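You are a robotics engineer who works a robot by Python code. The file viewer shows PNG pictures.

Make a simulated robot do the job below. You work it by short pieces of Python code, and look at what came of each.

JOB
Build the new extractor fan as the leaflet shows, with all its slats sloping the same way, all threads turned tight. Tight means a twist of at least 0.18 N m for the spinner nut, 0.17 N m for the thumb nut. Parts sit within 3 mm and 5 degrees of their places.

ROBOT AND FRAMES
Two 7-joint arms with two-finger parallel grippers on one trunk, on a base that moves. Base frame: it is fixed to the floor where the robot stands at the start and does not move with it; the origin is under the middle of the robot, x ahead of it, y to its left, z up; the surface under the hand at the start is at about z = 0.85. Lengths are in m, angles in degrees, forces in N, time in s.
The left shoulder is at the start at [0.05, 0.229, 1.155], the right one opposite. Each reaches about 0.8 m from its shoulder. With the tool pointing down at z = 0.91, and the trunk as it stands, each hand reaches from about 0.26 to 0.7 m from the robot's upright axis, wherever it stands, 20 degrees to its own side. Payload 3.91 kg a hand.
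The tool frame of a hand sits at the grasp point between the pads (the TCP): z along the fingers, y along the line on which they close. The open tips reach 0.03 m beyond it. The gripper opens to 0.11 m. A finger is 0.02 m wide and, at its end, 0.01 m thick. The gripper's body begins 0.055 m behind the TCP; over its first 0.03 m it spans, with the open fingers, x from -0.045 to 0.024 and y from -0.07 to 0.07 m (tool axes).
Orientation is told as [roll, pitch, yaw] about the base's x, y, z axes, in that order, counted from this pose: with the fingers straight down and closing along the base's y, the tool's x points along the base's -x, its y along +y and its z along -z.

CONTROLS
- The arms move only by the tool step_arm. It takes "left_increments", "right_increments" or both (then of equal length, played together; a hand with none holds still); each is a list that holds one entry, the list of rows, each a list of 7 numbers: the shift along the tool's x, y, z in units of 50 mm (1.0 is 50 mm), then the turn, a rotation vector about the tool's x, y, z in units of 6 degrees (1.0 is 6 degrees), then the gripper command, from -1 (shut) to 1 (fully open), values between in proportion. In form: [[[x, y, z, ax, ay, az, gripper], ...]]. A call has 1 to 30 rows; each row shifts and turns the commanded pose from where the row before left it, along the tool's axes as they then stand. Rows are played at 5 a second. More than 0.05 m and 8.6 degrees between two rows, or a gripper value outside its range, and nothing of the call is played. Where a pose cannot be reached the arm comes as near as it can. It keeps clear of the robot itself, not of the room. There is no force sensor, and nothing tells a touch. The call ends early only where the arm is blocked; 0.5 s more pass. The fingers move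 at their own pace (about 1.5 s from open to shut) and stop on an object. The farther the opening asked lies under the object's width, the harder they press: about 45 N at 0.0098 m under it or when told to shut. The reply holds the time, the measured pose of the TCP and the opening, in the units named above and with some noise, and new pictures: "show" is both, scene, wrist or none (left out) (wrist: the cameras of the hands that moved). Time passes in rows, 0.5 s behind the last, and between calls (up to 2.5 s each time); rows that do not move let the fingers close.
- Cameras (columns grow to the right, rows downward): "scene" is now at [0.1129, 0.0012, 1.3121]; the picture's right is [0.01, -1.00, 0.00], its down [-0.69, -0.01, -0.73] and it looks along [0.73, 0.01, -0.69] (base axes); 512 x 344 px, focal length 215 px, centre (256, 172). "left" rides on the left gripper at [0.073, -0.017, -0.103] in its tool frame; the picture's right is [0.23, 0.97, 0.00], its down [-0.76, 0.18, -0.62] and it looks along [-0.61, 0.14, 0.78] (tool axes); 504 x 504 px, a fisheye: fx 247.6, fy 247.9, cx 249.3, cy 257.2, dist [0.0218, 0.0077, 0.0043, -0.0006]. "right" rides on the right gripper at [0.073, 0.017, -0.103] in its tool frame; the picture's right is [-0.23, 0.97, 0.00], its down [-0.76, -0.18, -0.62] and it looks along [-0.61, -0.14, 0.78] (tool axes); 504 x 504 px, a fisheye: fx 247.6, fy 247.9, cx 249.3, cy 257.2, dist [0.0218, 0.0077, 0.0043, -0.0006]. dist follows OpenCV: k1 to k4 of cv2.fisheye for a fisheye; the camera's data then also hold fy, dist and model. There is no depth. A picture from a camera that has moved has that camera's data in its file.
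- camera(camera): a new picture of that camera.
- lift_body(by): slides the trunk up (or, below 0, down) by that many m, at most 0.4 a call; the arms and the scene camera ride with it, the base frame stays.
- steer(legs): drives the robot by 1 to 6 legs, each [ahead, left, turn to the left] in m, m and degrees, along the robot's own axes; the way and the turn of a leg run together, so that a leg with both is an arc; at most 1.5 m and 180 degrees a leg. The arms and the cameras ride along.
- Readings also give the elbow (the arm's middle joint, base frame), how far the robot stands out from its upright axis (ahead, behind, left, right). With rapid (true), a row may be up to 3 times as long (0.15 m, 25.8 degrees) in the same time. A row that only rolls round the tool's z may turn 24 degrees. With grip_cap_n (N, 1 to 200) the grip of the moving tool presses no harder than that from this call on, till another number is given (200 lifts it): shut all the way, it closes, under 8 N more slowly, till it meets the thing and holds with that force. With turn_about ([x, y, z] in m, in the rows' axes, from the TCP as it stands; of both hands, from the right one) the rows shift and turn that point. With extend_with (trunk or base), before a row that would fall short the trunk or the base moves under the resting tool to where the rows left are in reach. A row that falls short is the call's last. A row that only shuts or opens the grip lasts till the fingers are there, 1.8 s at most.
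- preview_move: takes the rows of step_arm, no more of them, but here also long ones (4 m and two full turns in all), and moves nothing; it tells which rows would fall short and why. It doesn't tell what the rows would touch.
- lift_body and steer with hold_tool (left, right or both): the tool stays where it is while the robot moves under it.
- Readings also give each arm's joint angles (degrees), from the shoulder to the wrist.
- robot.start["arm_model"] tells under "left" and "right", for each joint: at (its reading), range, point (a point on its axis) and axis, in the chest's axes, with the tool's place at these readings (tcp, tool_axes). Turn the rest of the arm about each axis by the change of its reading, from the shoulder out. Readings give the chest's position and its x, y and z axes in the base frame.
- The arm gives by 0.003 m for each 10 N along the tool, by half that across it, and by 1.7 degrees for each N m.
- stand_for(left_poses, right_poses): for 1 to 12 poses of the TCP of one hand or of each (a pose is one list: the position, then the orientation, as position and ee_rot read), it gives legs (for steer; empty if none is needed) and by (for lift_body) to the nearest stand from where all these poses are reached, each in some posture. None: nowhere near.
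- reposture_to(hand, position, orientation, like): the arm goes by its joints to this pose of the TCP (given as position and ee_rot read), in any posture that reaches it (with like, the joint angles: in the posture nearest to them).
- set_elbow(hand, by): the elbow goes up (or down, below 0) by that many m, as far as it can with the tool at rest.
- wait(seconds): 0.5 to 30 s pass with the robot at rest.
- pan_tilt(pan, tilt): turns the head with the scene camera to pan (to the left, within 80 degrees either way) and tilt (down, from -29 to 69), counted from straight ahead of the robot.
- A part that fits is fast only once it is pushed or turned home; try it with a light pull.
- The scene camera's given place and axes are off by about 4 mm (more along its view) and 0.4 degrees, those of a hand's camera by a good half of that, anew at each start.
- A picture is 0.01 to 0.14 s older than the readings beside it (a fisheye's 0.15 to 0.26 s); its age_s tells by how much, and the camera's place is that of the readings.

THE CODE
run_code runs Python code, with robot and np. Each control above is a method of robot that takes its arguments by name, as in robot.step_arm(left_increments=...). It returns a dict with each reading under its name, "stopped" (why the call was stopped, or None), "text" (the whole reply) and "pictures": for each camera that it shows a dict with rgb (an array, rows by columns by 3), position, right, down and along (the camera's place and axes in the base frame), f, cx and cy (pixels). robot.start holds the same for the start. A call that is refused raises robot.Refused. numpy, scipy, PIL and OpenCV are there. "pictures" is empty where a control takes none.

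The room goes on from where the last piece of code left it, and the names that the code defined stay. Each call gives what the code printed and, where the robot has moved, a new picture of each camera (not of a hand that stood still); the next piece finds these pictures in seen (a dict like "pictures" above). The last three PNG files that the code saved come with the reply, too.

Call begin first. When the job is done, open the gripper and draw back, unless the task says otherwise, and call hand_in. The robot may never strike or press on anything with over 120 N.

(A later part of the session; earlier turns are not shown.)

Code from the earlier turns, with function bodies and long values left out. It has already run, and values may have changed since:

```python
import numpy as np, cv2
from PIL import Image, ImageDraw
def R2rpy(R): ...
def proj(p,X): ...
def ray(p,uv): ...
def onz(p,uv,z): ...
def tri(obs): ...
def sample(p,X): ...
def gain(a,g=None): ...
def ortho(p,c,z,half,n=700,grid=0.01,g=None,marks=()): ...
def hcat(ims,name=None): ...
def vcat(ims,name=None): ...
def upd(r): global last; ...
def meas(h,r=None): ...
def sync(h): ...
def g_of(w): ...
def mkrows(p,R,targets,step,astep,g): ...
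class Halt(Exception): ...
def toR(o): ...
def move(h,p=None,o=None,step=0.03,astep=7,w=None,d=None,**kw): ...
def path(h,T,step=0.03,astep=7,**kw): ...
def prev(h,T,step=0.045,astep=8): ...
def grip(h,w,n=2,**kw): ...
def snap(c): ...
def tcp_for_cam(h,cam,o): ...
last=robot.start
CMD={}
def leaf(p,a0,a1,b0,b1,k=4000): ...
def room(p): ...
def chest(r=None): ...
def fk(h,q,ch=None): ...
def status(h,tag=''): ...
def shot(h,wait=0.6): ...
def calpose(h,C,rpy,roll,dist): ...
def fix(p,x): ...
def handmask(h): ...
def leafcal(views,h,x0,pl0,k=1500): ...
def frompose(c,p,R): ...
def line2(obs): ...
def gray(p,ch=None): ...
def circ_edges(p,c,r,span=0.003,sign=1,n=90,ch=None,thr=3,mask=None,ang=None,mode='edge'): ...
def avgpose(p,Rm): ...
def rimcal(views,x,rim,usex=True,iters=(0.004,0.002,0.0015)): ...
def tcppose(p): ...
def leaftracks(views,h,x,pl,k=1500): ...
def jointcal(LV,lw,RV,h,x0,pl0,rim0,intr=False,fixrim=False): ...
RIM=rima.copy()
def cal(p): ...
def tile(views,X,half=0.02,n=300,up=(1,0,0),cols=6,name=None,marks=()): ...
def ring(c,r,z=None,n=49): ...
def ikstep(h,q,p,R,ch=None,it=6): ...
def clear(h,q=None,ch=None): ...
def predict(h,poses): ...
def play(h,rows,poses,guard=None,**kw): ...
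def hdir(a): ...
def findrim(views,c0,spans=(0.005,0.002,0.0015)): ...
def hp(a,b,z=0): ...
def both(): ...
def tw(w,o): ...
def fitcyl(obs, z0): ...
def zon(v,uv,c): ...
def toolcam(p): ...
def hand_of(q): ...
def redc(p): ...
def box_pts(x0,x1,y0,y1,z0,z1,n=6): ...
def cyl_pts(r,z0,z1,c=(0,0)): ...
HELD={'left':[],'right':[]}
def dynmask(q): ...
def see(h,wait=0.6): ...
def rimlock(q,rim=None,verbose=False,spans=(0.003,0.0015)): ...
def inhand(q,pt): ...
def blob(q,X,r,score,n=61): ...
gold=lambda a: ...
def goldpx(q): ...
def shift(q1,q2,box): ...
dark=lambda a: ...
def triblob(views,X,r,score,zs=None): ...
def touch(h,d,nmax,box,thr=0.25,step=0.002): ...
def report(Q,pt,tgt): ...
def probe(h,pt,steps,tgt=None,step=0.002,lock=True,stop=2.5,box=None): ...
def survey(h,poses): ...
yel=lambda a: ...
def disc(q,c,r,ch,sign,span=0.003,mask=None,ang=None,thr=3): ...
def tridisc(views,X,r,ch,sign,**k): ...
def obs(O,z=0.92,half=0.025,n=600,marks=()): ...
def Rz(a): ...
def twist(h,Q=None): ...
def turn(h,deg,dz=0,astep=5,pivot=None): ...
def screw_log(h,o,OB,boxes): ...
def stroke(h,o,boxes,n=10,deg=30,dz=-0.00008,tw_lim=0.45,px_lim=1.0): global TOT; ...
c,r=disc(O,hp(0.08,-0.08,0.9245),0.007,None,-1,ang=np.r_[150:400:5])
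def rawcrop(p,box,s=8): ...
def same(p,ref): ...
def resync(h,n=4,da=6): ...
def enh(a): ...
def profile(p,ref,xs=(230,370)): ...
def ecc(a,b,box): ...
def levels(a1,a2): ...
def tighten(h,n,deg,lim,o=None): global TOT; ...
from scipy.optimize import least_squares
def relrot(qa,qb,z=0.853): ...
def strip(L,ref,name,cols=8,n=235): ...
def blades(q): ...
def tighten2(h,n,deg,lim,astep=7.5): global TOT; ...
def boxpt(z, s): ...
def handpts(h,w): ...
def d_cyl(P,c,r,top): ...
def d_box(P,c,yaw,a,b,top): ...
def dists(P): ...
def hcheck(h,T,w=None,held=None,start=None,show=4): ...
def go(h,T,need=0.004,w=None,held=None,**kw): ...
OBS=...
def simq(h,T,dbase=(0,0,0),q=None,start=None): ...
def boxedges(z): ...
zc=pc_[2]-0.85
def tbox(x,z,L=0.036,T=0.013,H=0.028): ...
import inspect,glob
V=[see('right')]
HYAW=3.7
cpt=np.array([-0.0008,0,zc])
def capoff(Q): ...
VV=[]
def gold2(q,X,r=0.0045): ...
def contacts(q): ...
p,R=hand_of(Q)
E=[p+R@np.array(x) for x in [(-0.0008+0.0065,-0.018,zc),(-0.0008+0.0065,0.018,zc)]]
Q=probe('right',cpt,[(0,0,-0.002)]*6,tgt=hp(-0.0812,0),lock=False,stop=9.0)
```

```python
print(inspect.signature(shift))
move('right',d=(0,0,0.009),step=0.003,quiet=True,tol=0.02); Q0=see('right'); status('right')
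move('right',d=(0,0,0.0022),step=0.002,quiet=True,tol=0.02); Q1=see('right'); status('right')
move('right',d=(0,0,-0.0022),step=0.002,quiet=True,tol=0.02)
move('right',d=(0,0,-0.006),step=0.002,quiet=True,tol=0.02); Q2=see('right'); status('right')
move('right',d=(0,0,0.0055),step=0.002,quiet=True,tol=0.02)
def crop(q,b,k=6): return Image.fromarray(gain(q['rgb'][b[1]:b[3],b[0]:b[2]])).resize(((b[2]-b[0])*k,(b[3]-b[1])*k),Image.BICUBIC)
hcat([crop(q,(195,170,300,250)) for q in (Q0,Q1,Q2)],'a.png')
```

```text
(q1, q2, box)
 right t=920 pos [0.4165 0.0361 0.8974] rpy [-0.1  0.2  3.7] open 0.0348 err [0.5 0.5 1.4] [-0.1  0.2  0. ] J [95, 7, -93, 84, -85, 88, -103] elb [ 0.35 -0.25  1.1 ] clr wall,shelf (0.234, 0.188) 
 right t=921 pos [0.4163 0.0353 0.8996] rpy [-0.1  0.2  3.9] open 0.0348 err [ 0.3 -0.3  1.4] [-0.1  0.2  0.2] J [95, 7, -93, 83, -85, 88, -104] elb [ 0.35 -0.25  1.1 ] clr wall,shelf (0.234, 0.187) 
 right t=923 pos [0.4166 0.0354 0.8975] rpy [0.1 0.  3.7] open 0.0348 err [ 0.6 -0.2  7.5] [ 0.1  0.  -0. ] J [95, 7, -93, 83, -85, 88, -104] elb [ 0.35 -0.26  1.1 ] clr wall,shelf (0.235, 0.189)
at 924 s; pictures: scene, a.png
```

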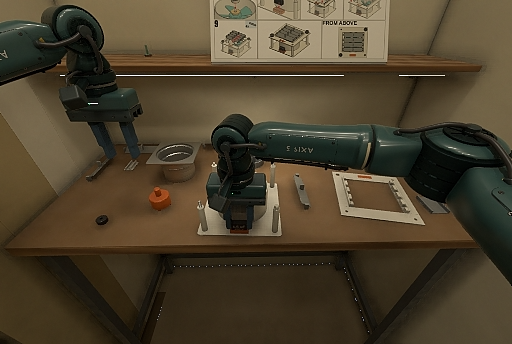

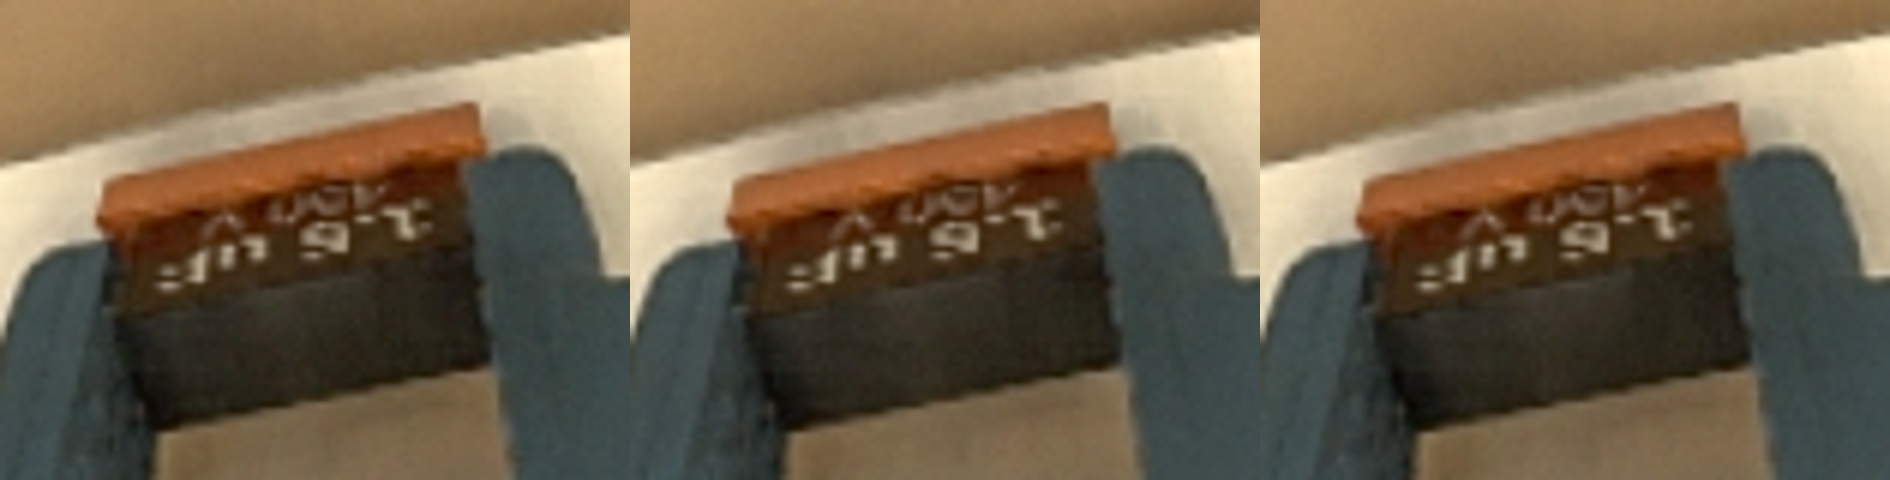

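```python
grip('right',0.05,n=3); HELD['right']=[]
go('right',[(CMD['right'][0]+np.array([-0.001,0,0.08]),(0,0,HYAW))],step=0.015)
grip('right',0.08,n=2,quiet=True)
SV=[]
for a,b,z,yw in [(-0.06,0.0,1.0,0),(-0.03,0.06,1.0,0),(-0.03,-0.06,1.0,0),(0.03,-0.05,1.0,-20),(0.04,0.04,1.0,-10)]:
    go('right',[(hp(a,b,z),(0,0,HYAW+yw))],quiet=True); SV.append(see('right'))
r=findrim(SV,RIM); print(r, RIM)
hcat([ortho(q,RIM,0.9245,0.11,640,grid=0,marks=[hp(a,b)[:2] for a in(-.08,.08) for b in(-.08,.08)]) for q in (SV[0],SV[3],SV[4])],'a.png')
tile([SV[0]],hp(-0.0812,0,0.868),0.035,700,up=(1,0,0),name='b.png');
```

```text
right t=925 pos [0.417  0.0361 0.8971] rpy [0.1 0.1 3.7] open 0.0495 err [1.  0.5 1.6] [ 0.1  0.1 -0. ] J [95, 7, -93, 84, -85, 88, -103] elb [ 0.35 -0.26  1.1 ] clr wall,shelf (0.235, 0.189) 
  clear: [('fing', 'duct', 10, 0.09), ('body', 'postFL', 16, 0.09), ('body', 'postFR', 16, 0.09), ('fing', 'table', 23, 0.09)]
 right t=926 pos [0.4145 0.036  0.9779] rpy [0.1 0.1 3.7] open 0.0495 err [-0.5  0.4  2.4] [ 0.1  0.1 -0. ] J [102, 7, -88, 81, -79, 95, -104] elb [ 0.34 -0.26  1.13] clr wall,shelf (0.237, 0.184) 
  clear: [('fing', 'postFL', 23, 0.2), ('fing', 'postFR', 25, 0.2), ('fing', 'duct', 26, 0.2), ('body', 'postFL', 93, 0.2)]
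  clear: [('fing', 'postFL', 32, 0.33), ('fing', 'postFR', 42, 0.11), ('fing', 'duct', 42, 0.11), ('fing', 'postBL', 99, 1.0)]
  clear: [('fing', 'duct', 42, 0.07), ('fing', 'postFR', 43, 0.73), ('fing', 'postFL', 43, 0.27), ('fing', 'slatD', 96, 1.0)]
  clear: [('body', 'shelf', 42, 1.0), ('fing', 'duct', 42, 0.12), ('fing', 'postFR', 51, 0.12), ('fing', 'postBR', 56, 1.0)]
  clear: [('fing', 'postBL', 32, 0.92), ('body', 'shelf', 40, 1.0), ('fing', 'duct', 42, 0.08), ('fing', 'postBR', 52, 0.25)]
PREVIEW: right hand would fall short: row 4 (row 4: joint 2 at its end (1 is at the shoulder); short by 0.008 m and 1.0 degrees; the last pose is in reach with the trunk moved by 0.05 m; with extend_with the robot looks for a place from which the rows are in reach)
Traceback (most recent call last):
  File "code120", line 6, in <module>
    go('right',[(hp(a,b,z),(0,0,HYAW+yw))],quiet=True); SV.append(see('right'))
    ~~^^^^^^^^^^^^^^^^^^^^^^^^^^^^^^^^^^^^^^^^^^^^^^^^
Halt: preview
at 934 s; pictures: scene, right
```

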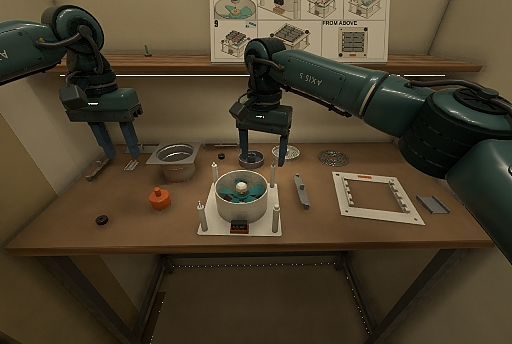

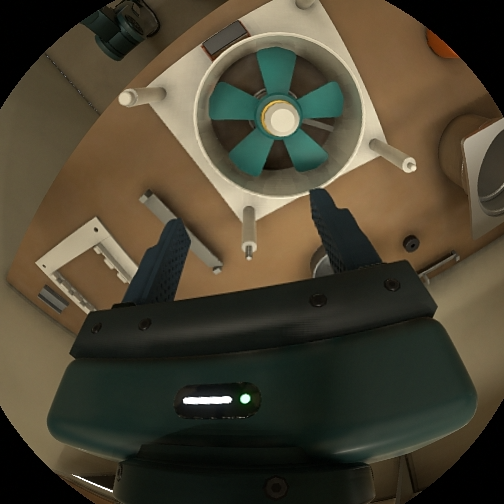

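```python
r=findrim(SV,RIM); print(r, RIM)
PN=dict(FL=(-.08,.08),FR=(-.08,-.08),BL=(.08,.08),BR=(.08,-.08))
rows=[]
for n,(a,b) in PN.items():
    top={'FL':0.941,'BR':0.941,'FR':0.932,'BL':0.930}[n]
    tile(SV,hp(a,b,0.93),0.018,300,marks=[ring(hp(a,b,0.9245),0.007),hp(a,b,top)],name='t.png'); rows.append(Image.open('t.png').copy())
vcat(rows,'a.png')
tile([SV[0]],hp(-0.0812,0,0.868),0.035,700,up=(1,0,0),name='b.png');
```

```text
rim [0.4972 0.0401] med 0.3 [51, 75, 72, 89]
[0.4972 0.0401] [0.4978 0.0396 0.9205 0.0619]
at 934 s; pictures: t.png, a.png, b.png
```

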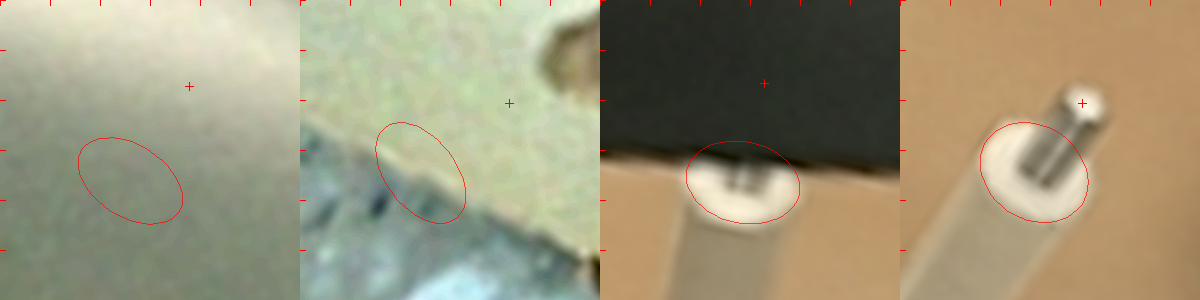

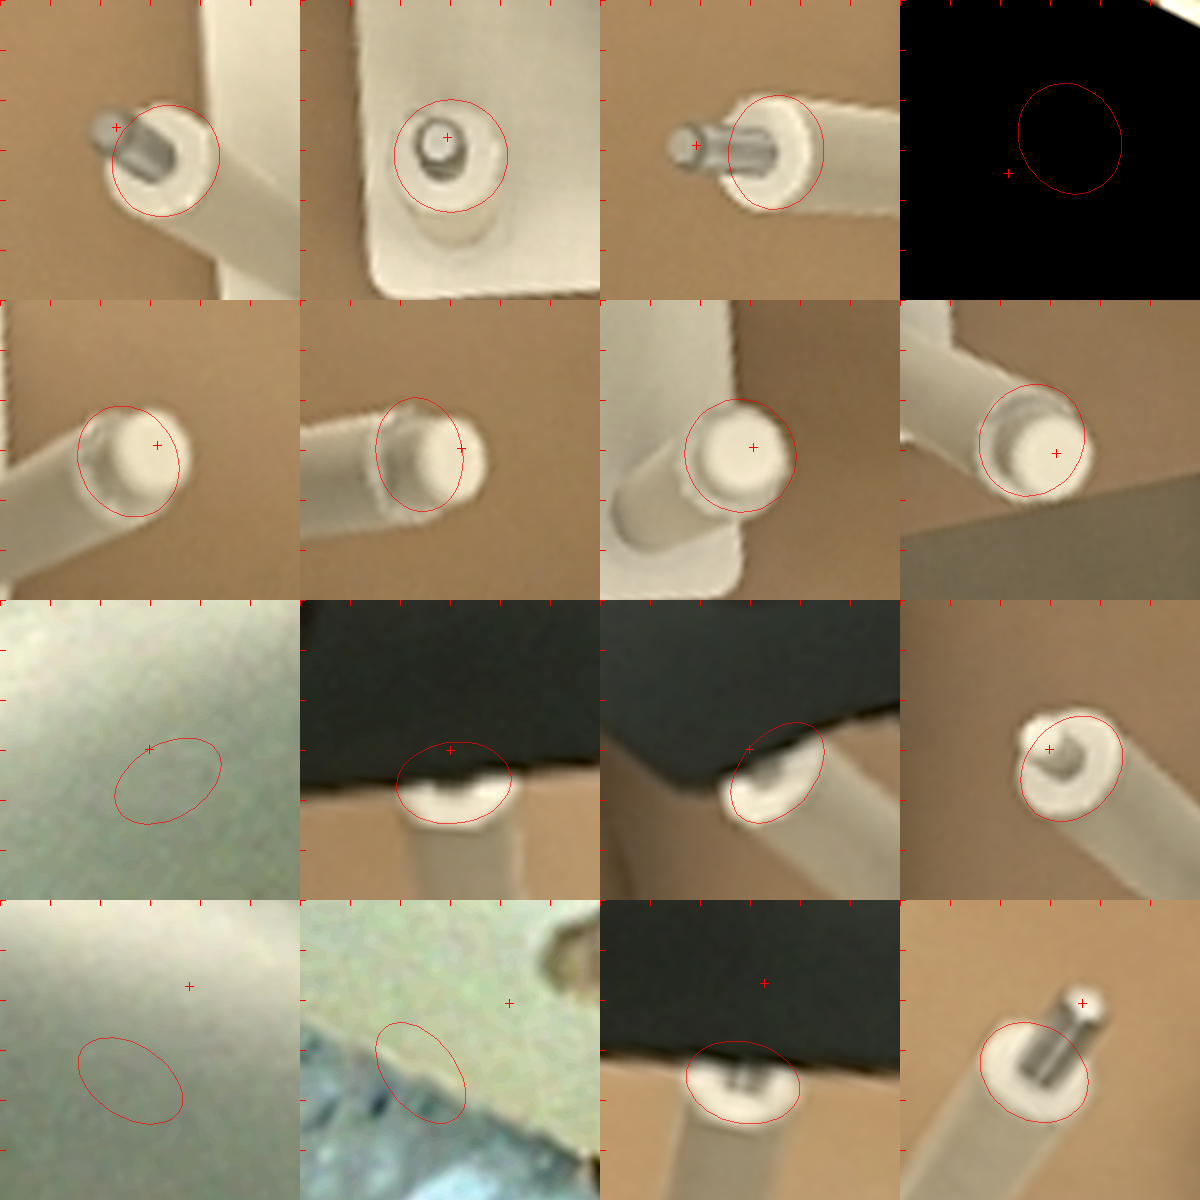

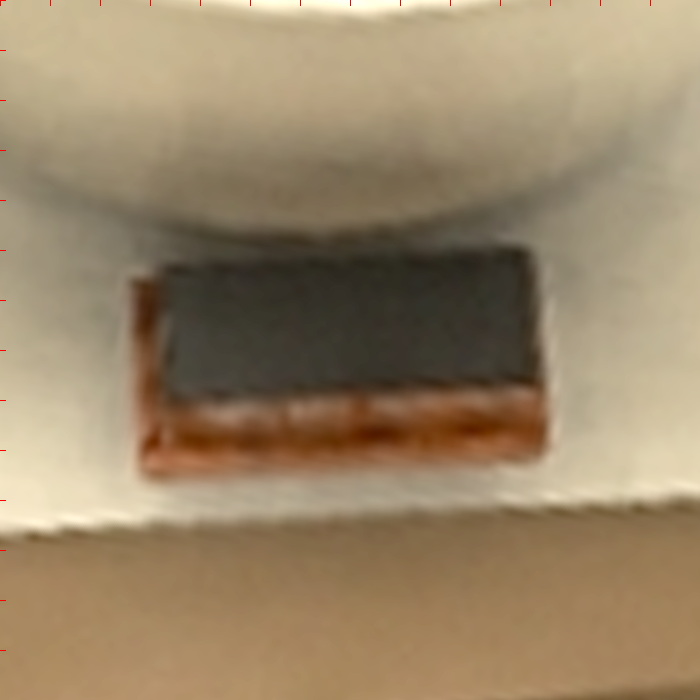

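```python
RIM[:2]=[0.4972,0.0401]
FV2=[]
for p,o in [((0.53,-0.14,1.0),(0,0,-20)),((0.56,-0.24,0.97),(0,0,-20)),((0.56,-0.28,0.94),(0,0,-60)),((0.55,-0.26,0.94),(0,0,-120)),((0.55,-0.25,0.94),(0,0,-180))]:
    go('right',[(p,o)]); FV2.append(see('right'))
hcat([ortho(q,(0.569,-0.314),0.853,0.12,640,grid=0.02) for q in FV2[1:4]],'a.png')
hcat([ortho(q,(0.569,-0.314),0.853,0.12,900,grid=0.02) for q in (FV2[0],FV2[4])],'b.png')
```

```text
clear: [('fing', 'postBR', 34, 0.53), ('body', 'shelf', 42, 0.06), ('fing', 'duct', 42, 0.06), ('fing', 'postFR', 84, 0.06)]
 right t=935 pos [ 0.5295 -0.1404  1.0013] rpy [  0.2   0.4 -20.1] open 0.0798 err [-0.5 -0.4  1.3] [ 0.3  0.3 -0.1] J [104, 26, -90, 70, -80, 100, -110] elb [ 0.33 -0.36  1.14] clr wall,shelf (0.138, 0.087) 
  clear: [('body', 'shelf', 47, 0.43), ('fing', 'postBR', 70, 0.07), ('fing', 'slatD', 71, 0.64), ('fing', 'frame', 74, 1.0)]
 right t=937 pos [ 0.56   -0.2407  0.9697] rpy [  0.2   0.5 -20.1] open 0.0798 err [ 0.  -0.7 -0.3] [ 0.4  0.4 -0.1] J [100, 35, -91, 67, -84, 98, -124] elb [ 0.31 -0.4   1.12] clr wall,shelf (0.093, 0.061) 
  clear: [('fing', 'frame', 44, 1.0), ('body', 'shelf', 53, 0.07), ('fing', 'table', 60, 1.0), ('fing', 'slatD', 81, 0.07)]
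 right t=939 pos [ 0.5604 -0.2796  0.9412] rpy [ -0.3   0.2 -60.1] open 0.0798 err [0.4 0.4 1.2] [ 0.   0.4 -0.1] J [98, 40, -93, 68, -85, 94, -87] elb [ 0.3  -0.42  1.11] clr wall,shelf (0.071, 0.065) 
  clear: [('fing', 'frame', 44, 0.05), ('body', 'shelf', 60, 1.0), ('fing', 'table', 60, 0.05), ('fing', 'slatD', 89, 1.0)]
 right t=942 pos [ 0.5504 -0.2603  0.9405] rpy [  -0.2    0.  -120.3] open 0.0798 err [ 0.4 -0.3  0.5] [ 0.1  0.2 -0.3] J [98, 40, -93, 72, -85, 94, -23] elb [ 0.3  -0.42  1.1 ] clr wall,shelf (0.072, 0.074) 
  clear: [('fing', 'frame', 44, 0.05), ('body', 'shelf', 54, 0.9), ('fing', 'table', 60, 0.05), ('fing', 'slatD', 67, 1.0)]
 right t=945 pos [ 0.5493 -0.2504  0.9394] rpy [ -0.1  -0.2 179.9] open 0.0798 err [-0.7 -0.4 -0.6] [ 0.1  0.2 -0.1] J [98, 39, -94, 73, -84, 93, 38] elb [ 0.3  -0.42  1.11] clr wall,shelf (0.076, 0.072)
at 945 s; pictures: scene, right, a.png, b.png
```

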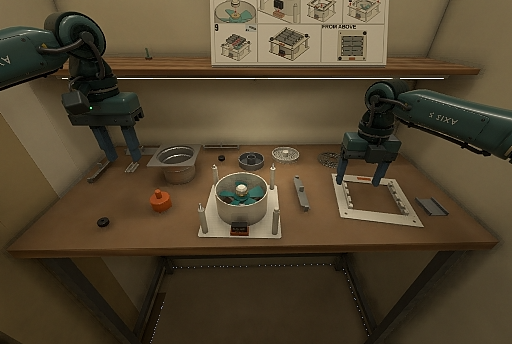

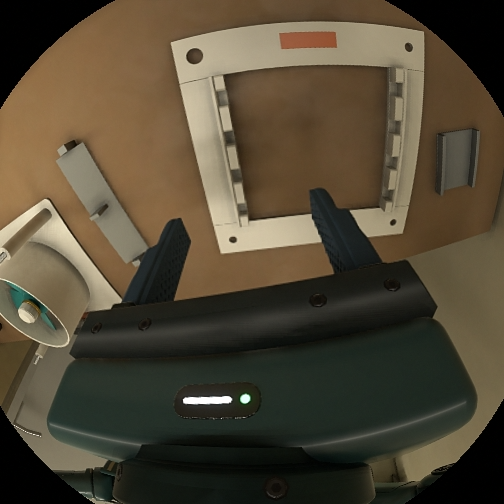

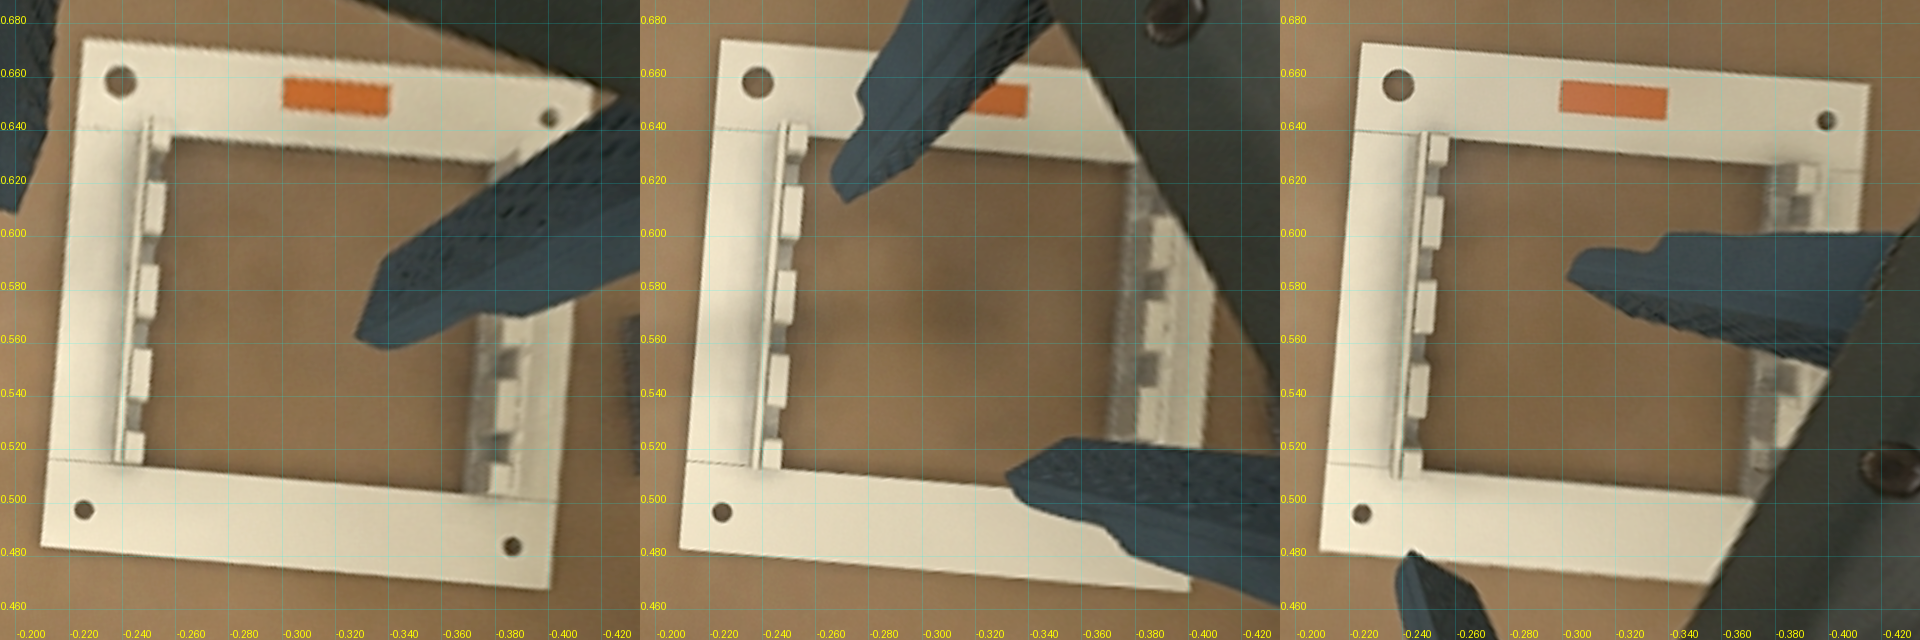

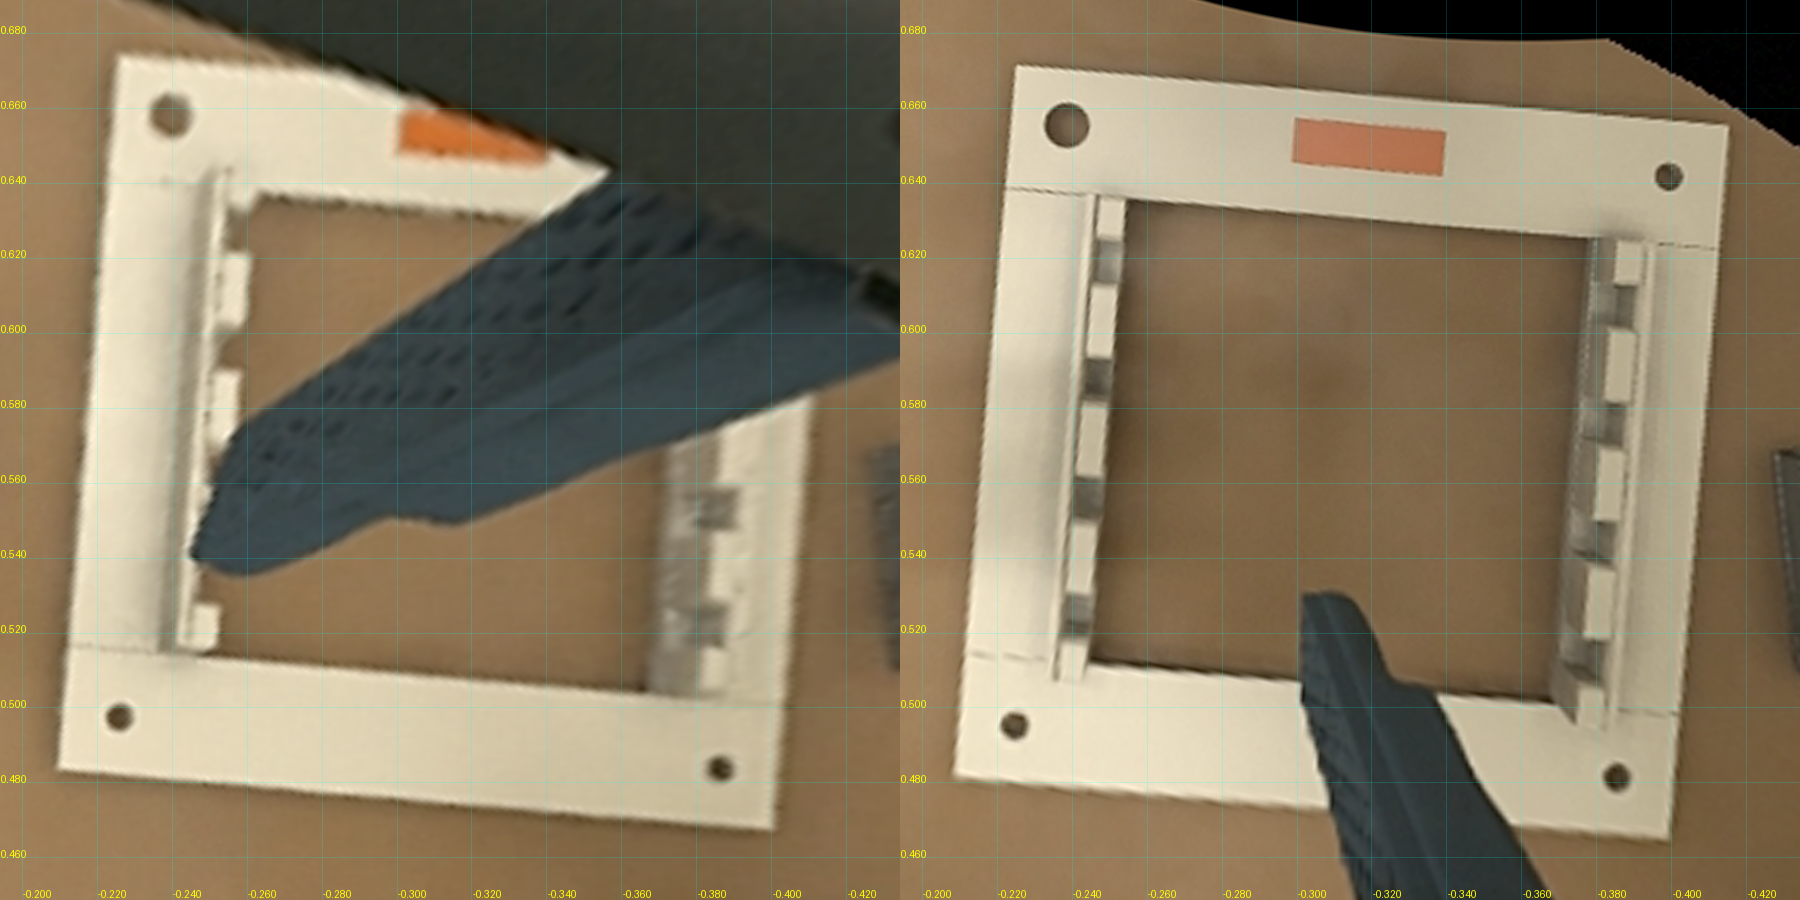

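```python
def holefit(q,c,r,z,span=0.002,sign=1):
    c=np.r_[c[:2],z]
    for sp in (span,0.001):
        e=circ_edges(q,c,r,sp,sign,n=48,thr=4)
        P=onz(q,e,z)[:,:2]
        s=least_squares(lambda x:(np.linalg.norm(P-x[:2],axis=1)-x[2])*1000,np.r_[c[:2],r],loss='soft_l1',f_scale=0.2,x_scale=1e-3)
        c=np.r_[s.x[:2],z]
    return c,s.x[2],len(e),float(np.median(np.abs(s.fun)))
HO={'FR':((0.6565,-0.2388),0.006),'FL':((0.643,-0.3997),0.00375),'BR':((0.4965,-0.2255),0.00375),'BL':((0.4825,-0.386),0.00375)}
for n,(c,r) in HO.items():
    ob=[]
    for i,q in enumerate(FV2):
        uv=proj(q,np.r_[c,0.853])
        if not(3<uv.min() and uv.max()<500) or dynmask(q)[int(uv[1]),int(uv[0])]==0: continue
        cc,rr,k,m=holefit(q,np.array(c),r,0.853); print(n,i,cc[:2],round(rr*1000,2),k,round(m,2)); ob.append((q,proj(q,cc)))
    print(tri(ob))
vs=tile(FV2[1:],(0.576,-0.247,0.862),0.03,480,cols=4,name='a.png')
vs2=tile([FV2[1],FV2[2],FV2[4],FV2[3]],(0.56,-0.38,0.86),0.04,480,cols=4,name='b.png',up=(0,0,1))
```

```text
FR 0 [ 0.6581 -0.2395] 5.83 48 0.08
FR 1 [ 0.6584 -0.2391] 6.03 48 0.08
FR 2 [ 0.658  -0.2381] 5.98 48 0.06
FR 3 [ 0.6571 -0.2383] 6.06 48 0.05
FR 4 [ 0.6556 -0.2385] 6.04 48 0.05
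(array([ 0.656 , -0.2382,  0.8559]), [0.16, 0.42, 0.69, 0.55, 1.54])
FL 3 [ 0.6438 -0.3991] 3.6 48 0.07
(array([ 0.6035, -0.2075,  1.0475]), [0.0])
BR 0 [ 0.4976 -0.2259] 3.62 48 0.07
BR 1 [ 0.4976 -0.2254] 3.68 48 0.08
BR 2 [ 0.4967 -0.2247] 3.73 48 0.02
BR 3 [ 0.4962 -0.2246] 3.63 48 0.07
BR 4 [ 0.4953 -0.2245] 3.67 48 0.08
(array([ 0.4974, -0.2247,  0.8555]), [0.09, 0.53, 0.35, 0.47, 0.51])
BL 0 [ 0.4838 -0.3863] 3.42 48 0.06
BL 1 [ 0.4838 -0.3863] 3.51 48 0.06
BL 4 [ 0.4815 -0.3853] 3.63 48 0.09
(array([ 0.4838, -0.3835,  0.8559]), [0.24, 0.34, 0.14])
at 945 s; pictures: a.png, b.png
```

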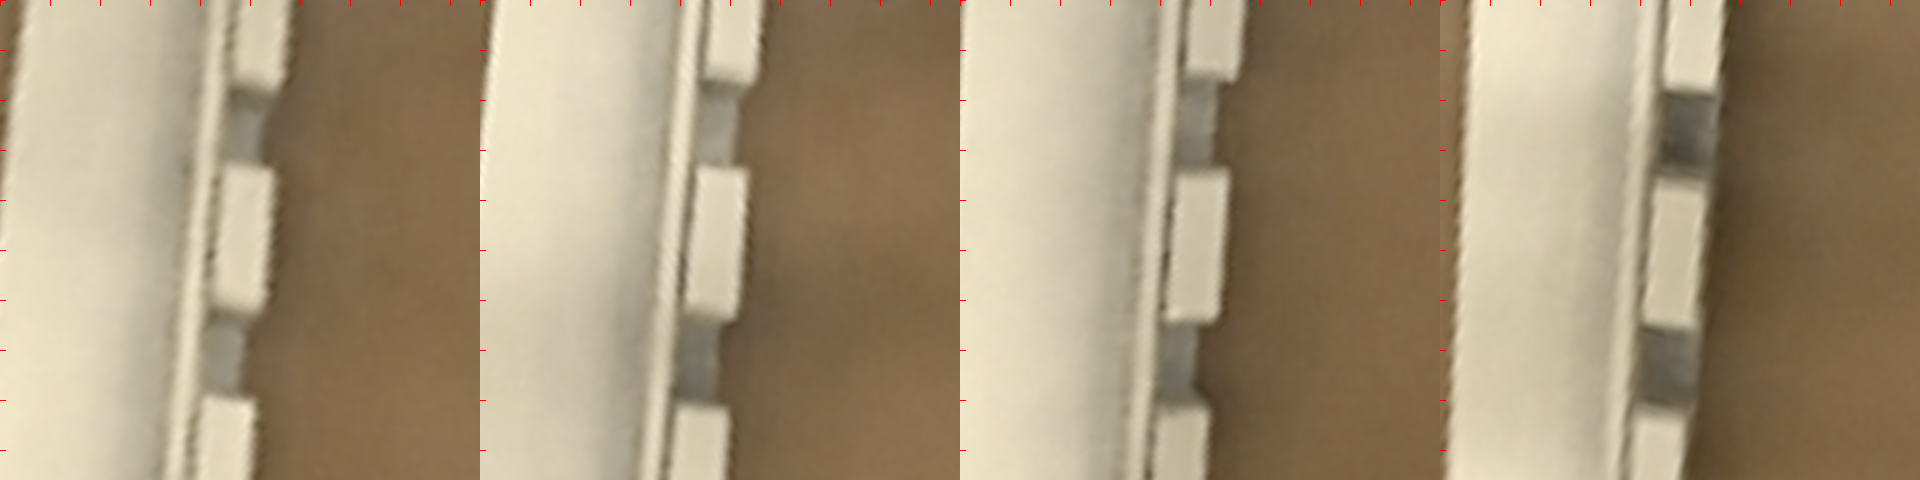

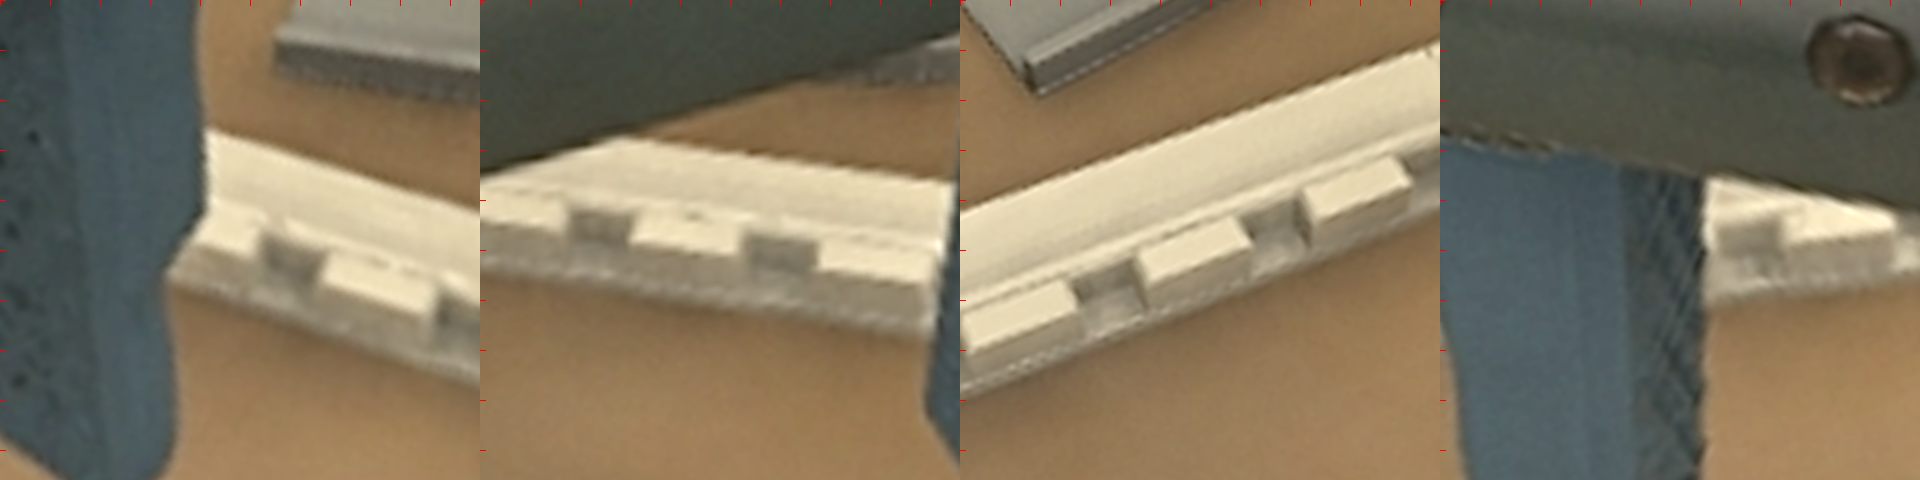

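```python
cs=[[(224,166),(274,168),(266,312),(215,308)],[(217,167),(268,169),(258,315),(207,311)],[(217,172),(268,171),(260,321),(208,319)],[(215,184),(266,185),(256,327),(205,323)]]
for k in range(4): print(tri([(v,c[k]) for v,c in zip(vs,cs)]))
q=FV2[4]; ZP=0.8555
H={n:holefit(q,np.array(c),r,ZP)[0] for n,(c,r) in {'FR':((0.6553,-0.2385),0.006),'FL':((0.642,-0.398),0.00375),'BR':((0.497,-0.2245),0.00375),'BL':((0.4835,-0.3835),0.00375)}.items()}
print(H)
def fitframe(H):
    M=np.array([PN[n] for n in H]); P=np.array([H[n][:2] for n in H])
    s=least_squares(lambda x:(x[:2]+x[3]*M@np.array([hdir(x[2])[:2],hdir(x[2]+90)[:2]])-P).ravel()*1000,[P[:,0].mean(),P[:,1].mean(),np.degrees(np.angle(((P-P.mean(0))@[1,1j]*np.conj((M-M.mean(0))@[1,1j])).sum())),1])
    print('frame',s.x,'res',s.fun.round(2)); return s.x
FX=fitframe(H)
def fp(a,b,z=0,F=None):
    F=FX if F is None else F
    return np.r_[F[:2],z]+a*hdir(F[2])+b*hdir(F[2]+90)
for uv in [(214,250),(205,250),(196,250),(176,250)]:
    pass
v=vs[3]
for uv in [(261,255),(210,255),(197,255),(183,255)]:
    P=onz(v,uv,0.8655); d=P[:2]-FX[:2]; print(np.round(d@hdir(FX[2])[:2],4),np.round(d@hdir(FX[2]+90)[:2],4))
```

```text
(array([ 0.5844, -0.2439,  0.8651]), [3.09, 3.51, 5.26, 6.55])
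(array([ 0.5845, -0.2502,  0.8655]), [3.19, 2.93, 5.22, 6.08])
(array([ 0.566 , -0.2491,  0.8649]), [3.8, 4.46, 2.28, 3.34])
(array([ 0.5663, -0.2428,  0.8646]), [4.82, 4.02, 3.94, 3.83])
{'FR': array([ 0.6552, -0.2389,  0.8555]), 'FL': array([ 0.6416, -0.3975,  0.8555]), 'BR': array([ 0.4969, -0.225 ,  0.8555]), 'BL': array([ 0.4833, -0.3838,  0.8555])}
frame [  0.5693  -0.3113 175.0667   0.9943] res [ 0.16 -0.02  0.03  0.09 -0.09 -0.17 -0.1   0.1 ]
-0.0005 -0.0616
0.0002 -0.0678
0.0004 -0.0694
0.0006 -0.0712
at 945 s; pictures: none, as the robot has not moved
```

```python
OBS.pop('frame',None)
gF=fp(0,-0.0668,0.8868); oF=(0,0,FX[2]); print(gF)
grip('right',0.03,n=2,quiet=True)
go('right',[(gF+[0,0,0.025],oF)],step=0.015); Q=see('right')
H={n:holefit(Q,fp(*PN[n]),r,0.855)[0] for n,r in {'FR':0.006,'FL':0.00375}.items()}; print(H,{n:fp(*PN[n]) for n in H})
p,R=hand_of(Q); print('hand',p,R2rpy(R))
Image.fromarray(Q['rgb']).resize((1008,1008),Image.BICUBIC).save('a.png')
```

```text
[ 0.575  -0.2448  0.8868]
  clear: [('fing', 'table', 32, 1.0), ('body', 'shelf', 57, 0.2), ('fing', 'slatD', 80, 1.0), ('body', 'slatD', 90, 1.0)]
 right t=947 pos [ 0.5751 -0.2448  0.9121] rpy [ -0.1  -0.4 175. ] open 0.0302 err [ 0.1 -0.   0.3] [ 0.1  0.4 -0.1] J [96, 34, -94, 64, -85, 91, 39] elb [ 0.32 -0.39  1.1 ] clr wall,shelf (0.098, 0.054) 
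{'FR': array([ 0.656 , -0.2378,  0.855 ]), 'FL': array([ 0.6422, -0.3977,  0.855 ])} {'FR': array([ 0.6558, -0.2385,  0.    ]), 'FL': array([ 0.6421, -0.3979,  0.    ])}
hand [ 0.5742 -0.2446  0.9126] [ -0.0816  -0.3036 174.9305]
at 948 s; pictures: scene, right, a.png
```

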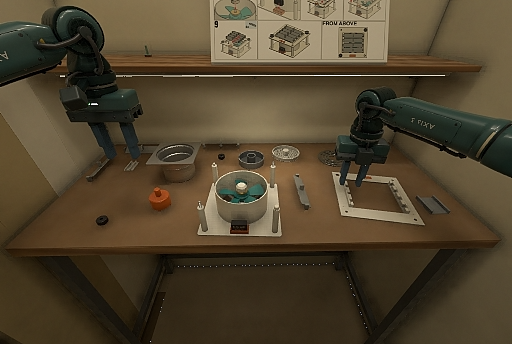

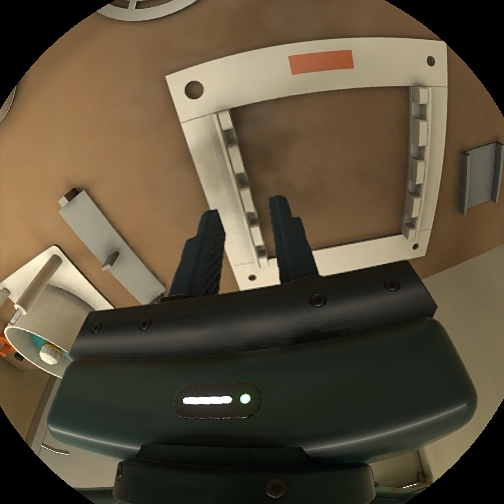

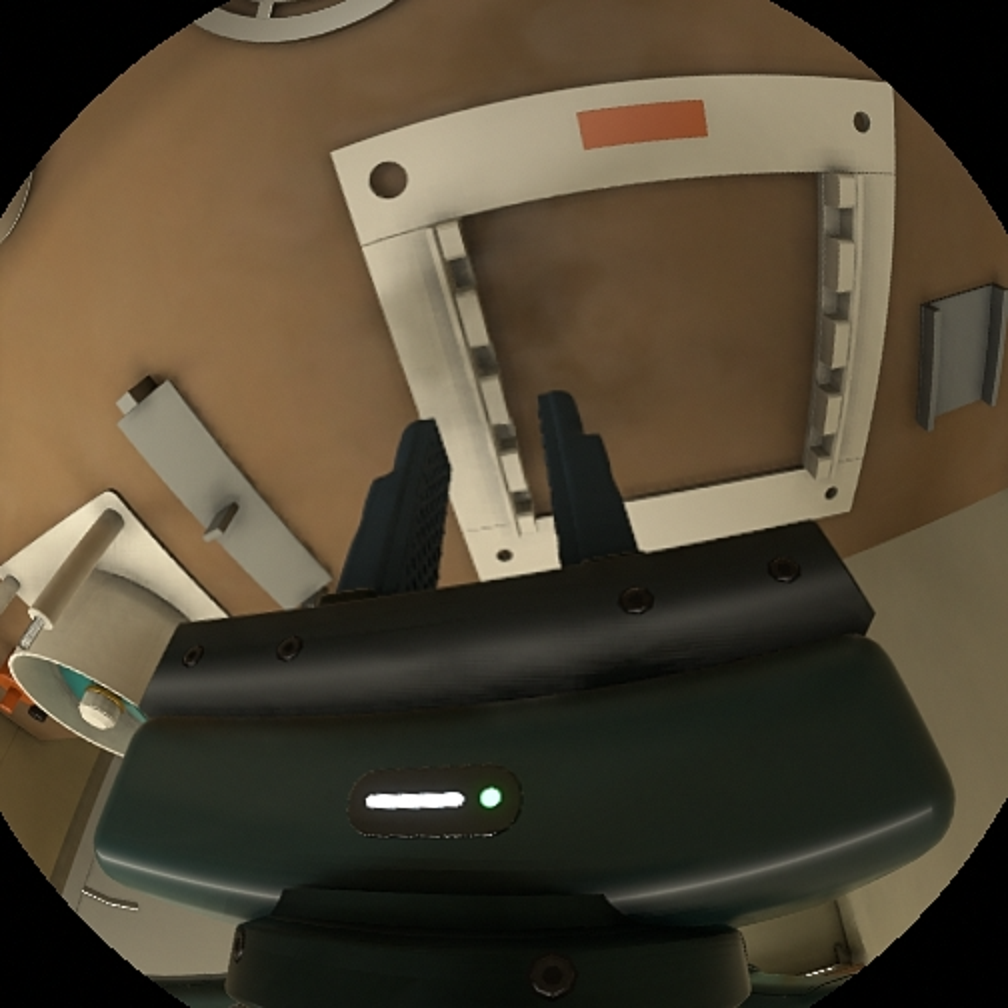

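```python
grip('right',0.022,n=2,quiet=True)
move('right',gF+[0,0,0.003],step=0.008)
zs=[]
for z in (0.887,0.885,0.883):
    move('right',np.r_[gF[:2],z],step=0.002,quiet=True,tol=0.01)
    a=[]
    for i in range(3): upd(robot.wait(seconds=0.5)); a.append(meas('right')[0][2])
    print(z,np.round(a,4),last['right_ee_rot'])
```

```text
right t=950 pos [ 0.5743 -0.2444  0.891 ] rpy [  0.   -0.3 174.9] open 0.0222 err [-0.7  0.4  1.2] [ 0.   0.3 -0.2] J [94, 34, -95, 64, -86, 89, 39] elb [ 0.32 -0.4   1.09] clr wall,shelf (0.097, 0.065) 
0.887 [0.8871 0.8872 0.8872] [-0.1, -0.3, 174.9]
0.885 [0.8862 0.8862 0.8863] [-0.1, -0.3, 174.9]
0.883 [0.885 0.885 0.885] [-0.1, -0.3, 174.9]
at 956 s; pictures: scene, right
```

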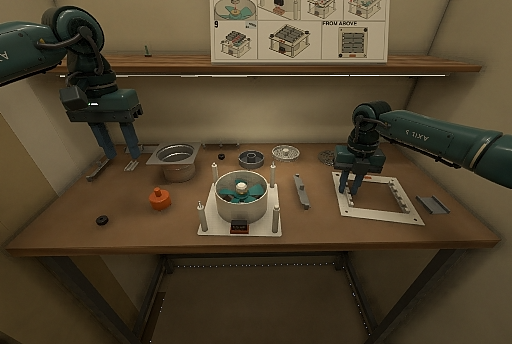

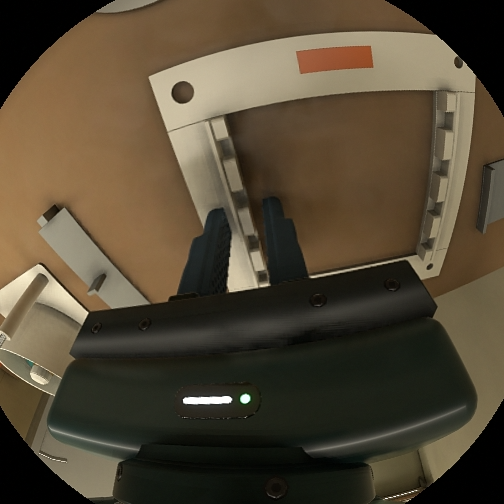

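```python
move('right',np.r_[gF[:2],0.8853],step=0.002,quiet=True)
Qa=see('right')
grip('right',0.0,n=3,grip_cap_n=200)
Qb=see('right')
move('right',d=(0,0,0.02),step=0.005)
Qc=see('right')
def toolholes(q,zt=0.031,names=('FR','FL','BL')):
    t=toolcam(q); out={}
    # frame axes in the tool: a -> -x_tool, b -> +y_tool
    for n in names:
        a,b=PN[n]; c=np.array([-a,b+0.0668,zt]); r=0.006 if n=='FR' else 0.00375
        try: cc,rr,k,m=holefit(t,c,r,zt); out[n]=cc; print('  ',n,cc,round(rr*1000,2),k,round(m,2),proj(t,cc).round(2))
        except Exception as e: print(n,e)
    return out
for q in (Qa,Qb,Qc): print(); TH_=toolholes(q)
hcat([Qb['rgb'],Qc['rgb']],'a.png')
```

```text
right t=958 pos [ 0.5745 -0.2452  0.8843] rpy [ -0.1  -0.3 174.9] open 0.0092 err [-0.5 -0.4 -1. ] [ 0.1  0.3 -0.2] J [93, 34, -95, 64, -86, 88, 39] elb [ 0.32 -0.4   1.08] clr wall,shelf (0.096, 0.068) 
 right t=960 pos [ 0.5748 -0.2454  0.9053] rpy [ -0.2  -0.3 174.9] open 0.0092 err [-0.2 -0.6  0. ] [ 0.2  0.3 -0.2] J [95, 34, -94, 64, -85, 90, 39] elb [ 0.32 -0.4   1.09] clr wall,shelf (0.097, 0.057) 

   FR [ 0.0806 -0.0146  0.031 ] 6.08 48 0.02 [182.71  91.66]
   FL [0.0809 0.1468 0.031 ] 3.69 48 0.06 [456.19  61.7 ]
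   BL [-0.0795  0.1463  0.031 ] 3.57 48 0.1 [428.39 264.91]

   FR [ 0.0806 -0.0134  0.031 ] 6.08 48 0.03 [184.87  91.02]
   FL [0.0807 0.1479 0.031 ] 3.6 46 0.12 [457.57  62.07]
   BL [-0.0795  0.1475  0.031 ] 3.57 48 0.09 [429.42 264.69]

   FR [ 0.0806 -0.0134  0.031 ] 6.04 48 0.05 [184.77  91.05]
   FL [0.0807 0.1479 0.031 ] 3.59 46 0.1 [457.51  62.07]
   BL [-0.0794  0.1475  0.031 ] 3.55 48 0.06 [429.42 264.58]
at 961 s; pictures: scene, right, a.png
```

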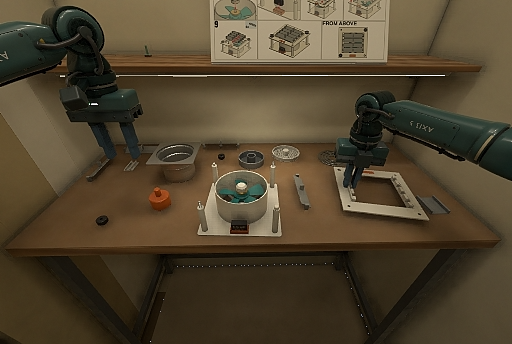

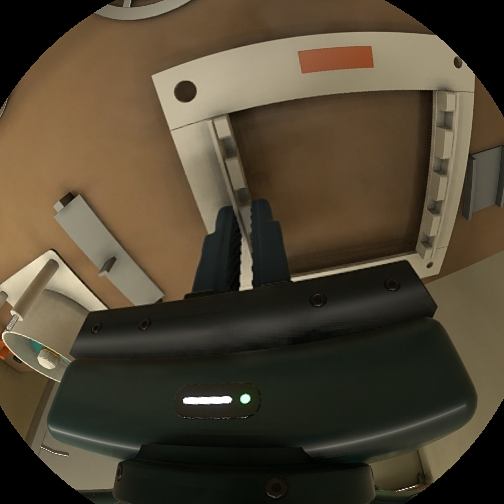

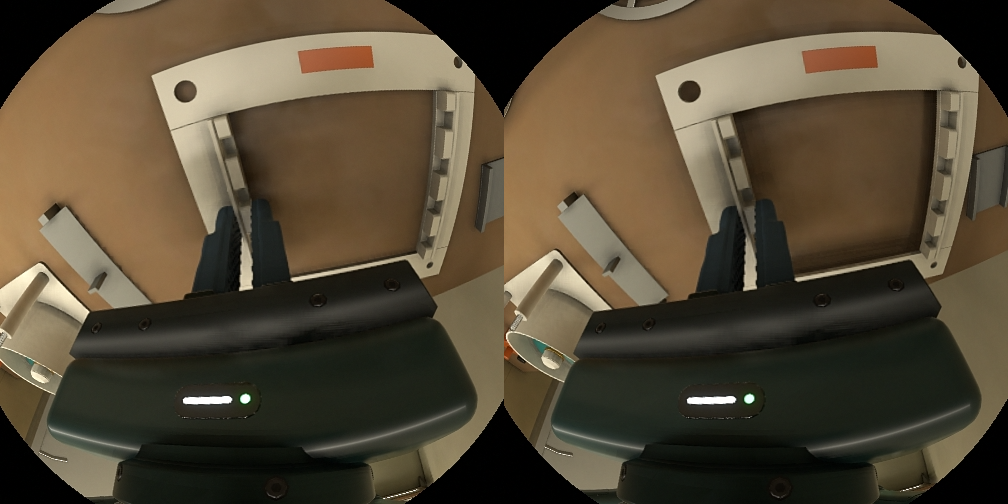

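```python
fpt=np.array([0.0006,0.0667,0.030])
FRM=box_pts(-0.095,0.096,-0.029,0.162,0.02,0.035,9)
HELD['right']=[]
oP=(0,0,HYAW); RP=toR(oP)
tP=hp(0,0,0.9245+0.005)-RP@fpt; print('seat TCP',tP)
T1=[((0.565,-0.243,0.96),oF),((0.52,-0.21,1.02),oF)]
T2=[((0.515,-0.20,1.02),(0,0,-120)),((0.51,-0.18,1.02),(0,0,-60)),((0.505,-0.15,1.02),oP)]
T3=[(np.r_[tP[:2],1.02],oP)]
simq('right',T1+T2+T3); hcheck('right',T1+T2+T3,held=FRM,w=0.01,show=6)
go('right',T1,held=FRM,wreal=0.01,step=0.015)
go('right',T2,held=FRM,wreal=0.01,astep=6)
Q=see('right'); toolholes(Q,0.030);
```

```text
seat TCP [ 0.5021 -0.0264  0.9595]
  sim [ 102.   10.  -83.   64.  -83.  103. -123.] minclr [0.088 0.053] miss 0.0
  clear: [('body', 'shelf', 15, 0.15), ('held', 'table', 28, 0.01), ('fing', 'table', 33, 0.01), ('held', 'postFR', 43, 0.84), ('held', 'postBR', 43, 0.61), ('held', 'postFL', 43, 0.98)]
  clear: [('body', 'shelf', 15, 0.83), ('held', 'table', 28, 0.06), ('fing', 'table', 33, 0.06), ('held', 'slatD', 67, 0.06)]
 right t=963 pos [ 0.5217 -0.2101  1.0204] rpy [ -0.2  -0.3 174.8] open 0.0092 err [ 1.7 -0.1  0.4] [ 0.2  0.3 -0.3] J [106, 36, -89, 76, -80, 102, 51] elb [ 0.3  -0.41  1.14] clr wall,shelf (0.089, 0.107) 
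  clear: [('body', 'shelf', 23, 0.06), ('held', 'postFR', 43, 1.0), ('held', 'postBR', 43, 0.66), ('held', 'duct', 57, 0.73)]
 right t=970 pos [ 0.5074 -0.1508  1.0211] rpy [0.  0.3 3.6] open 0.0092 err [ 2.4 -0.8  1.1] [-0.   0.3 -0.1] J [103, 29, -85, 77, -81, 104, -130] elb [ 0.32 -0.37  1.14] clr wall,shelf (0.121, 0.114) 
   FR [ 0.0806 -0.013   0.03  ] 6.02 48 0.02 [184.98  90.73]
   FL [0.0807 0.1465 0.03  ] 3.6 48 0.07 [456.96  61.96]
   BL [-0.078   0.1463  0.03  ] 3.5 48 0.08 [429.31 264.38]
at 971 s; pictures: scene, right
```

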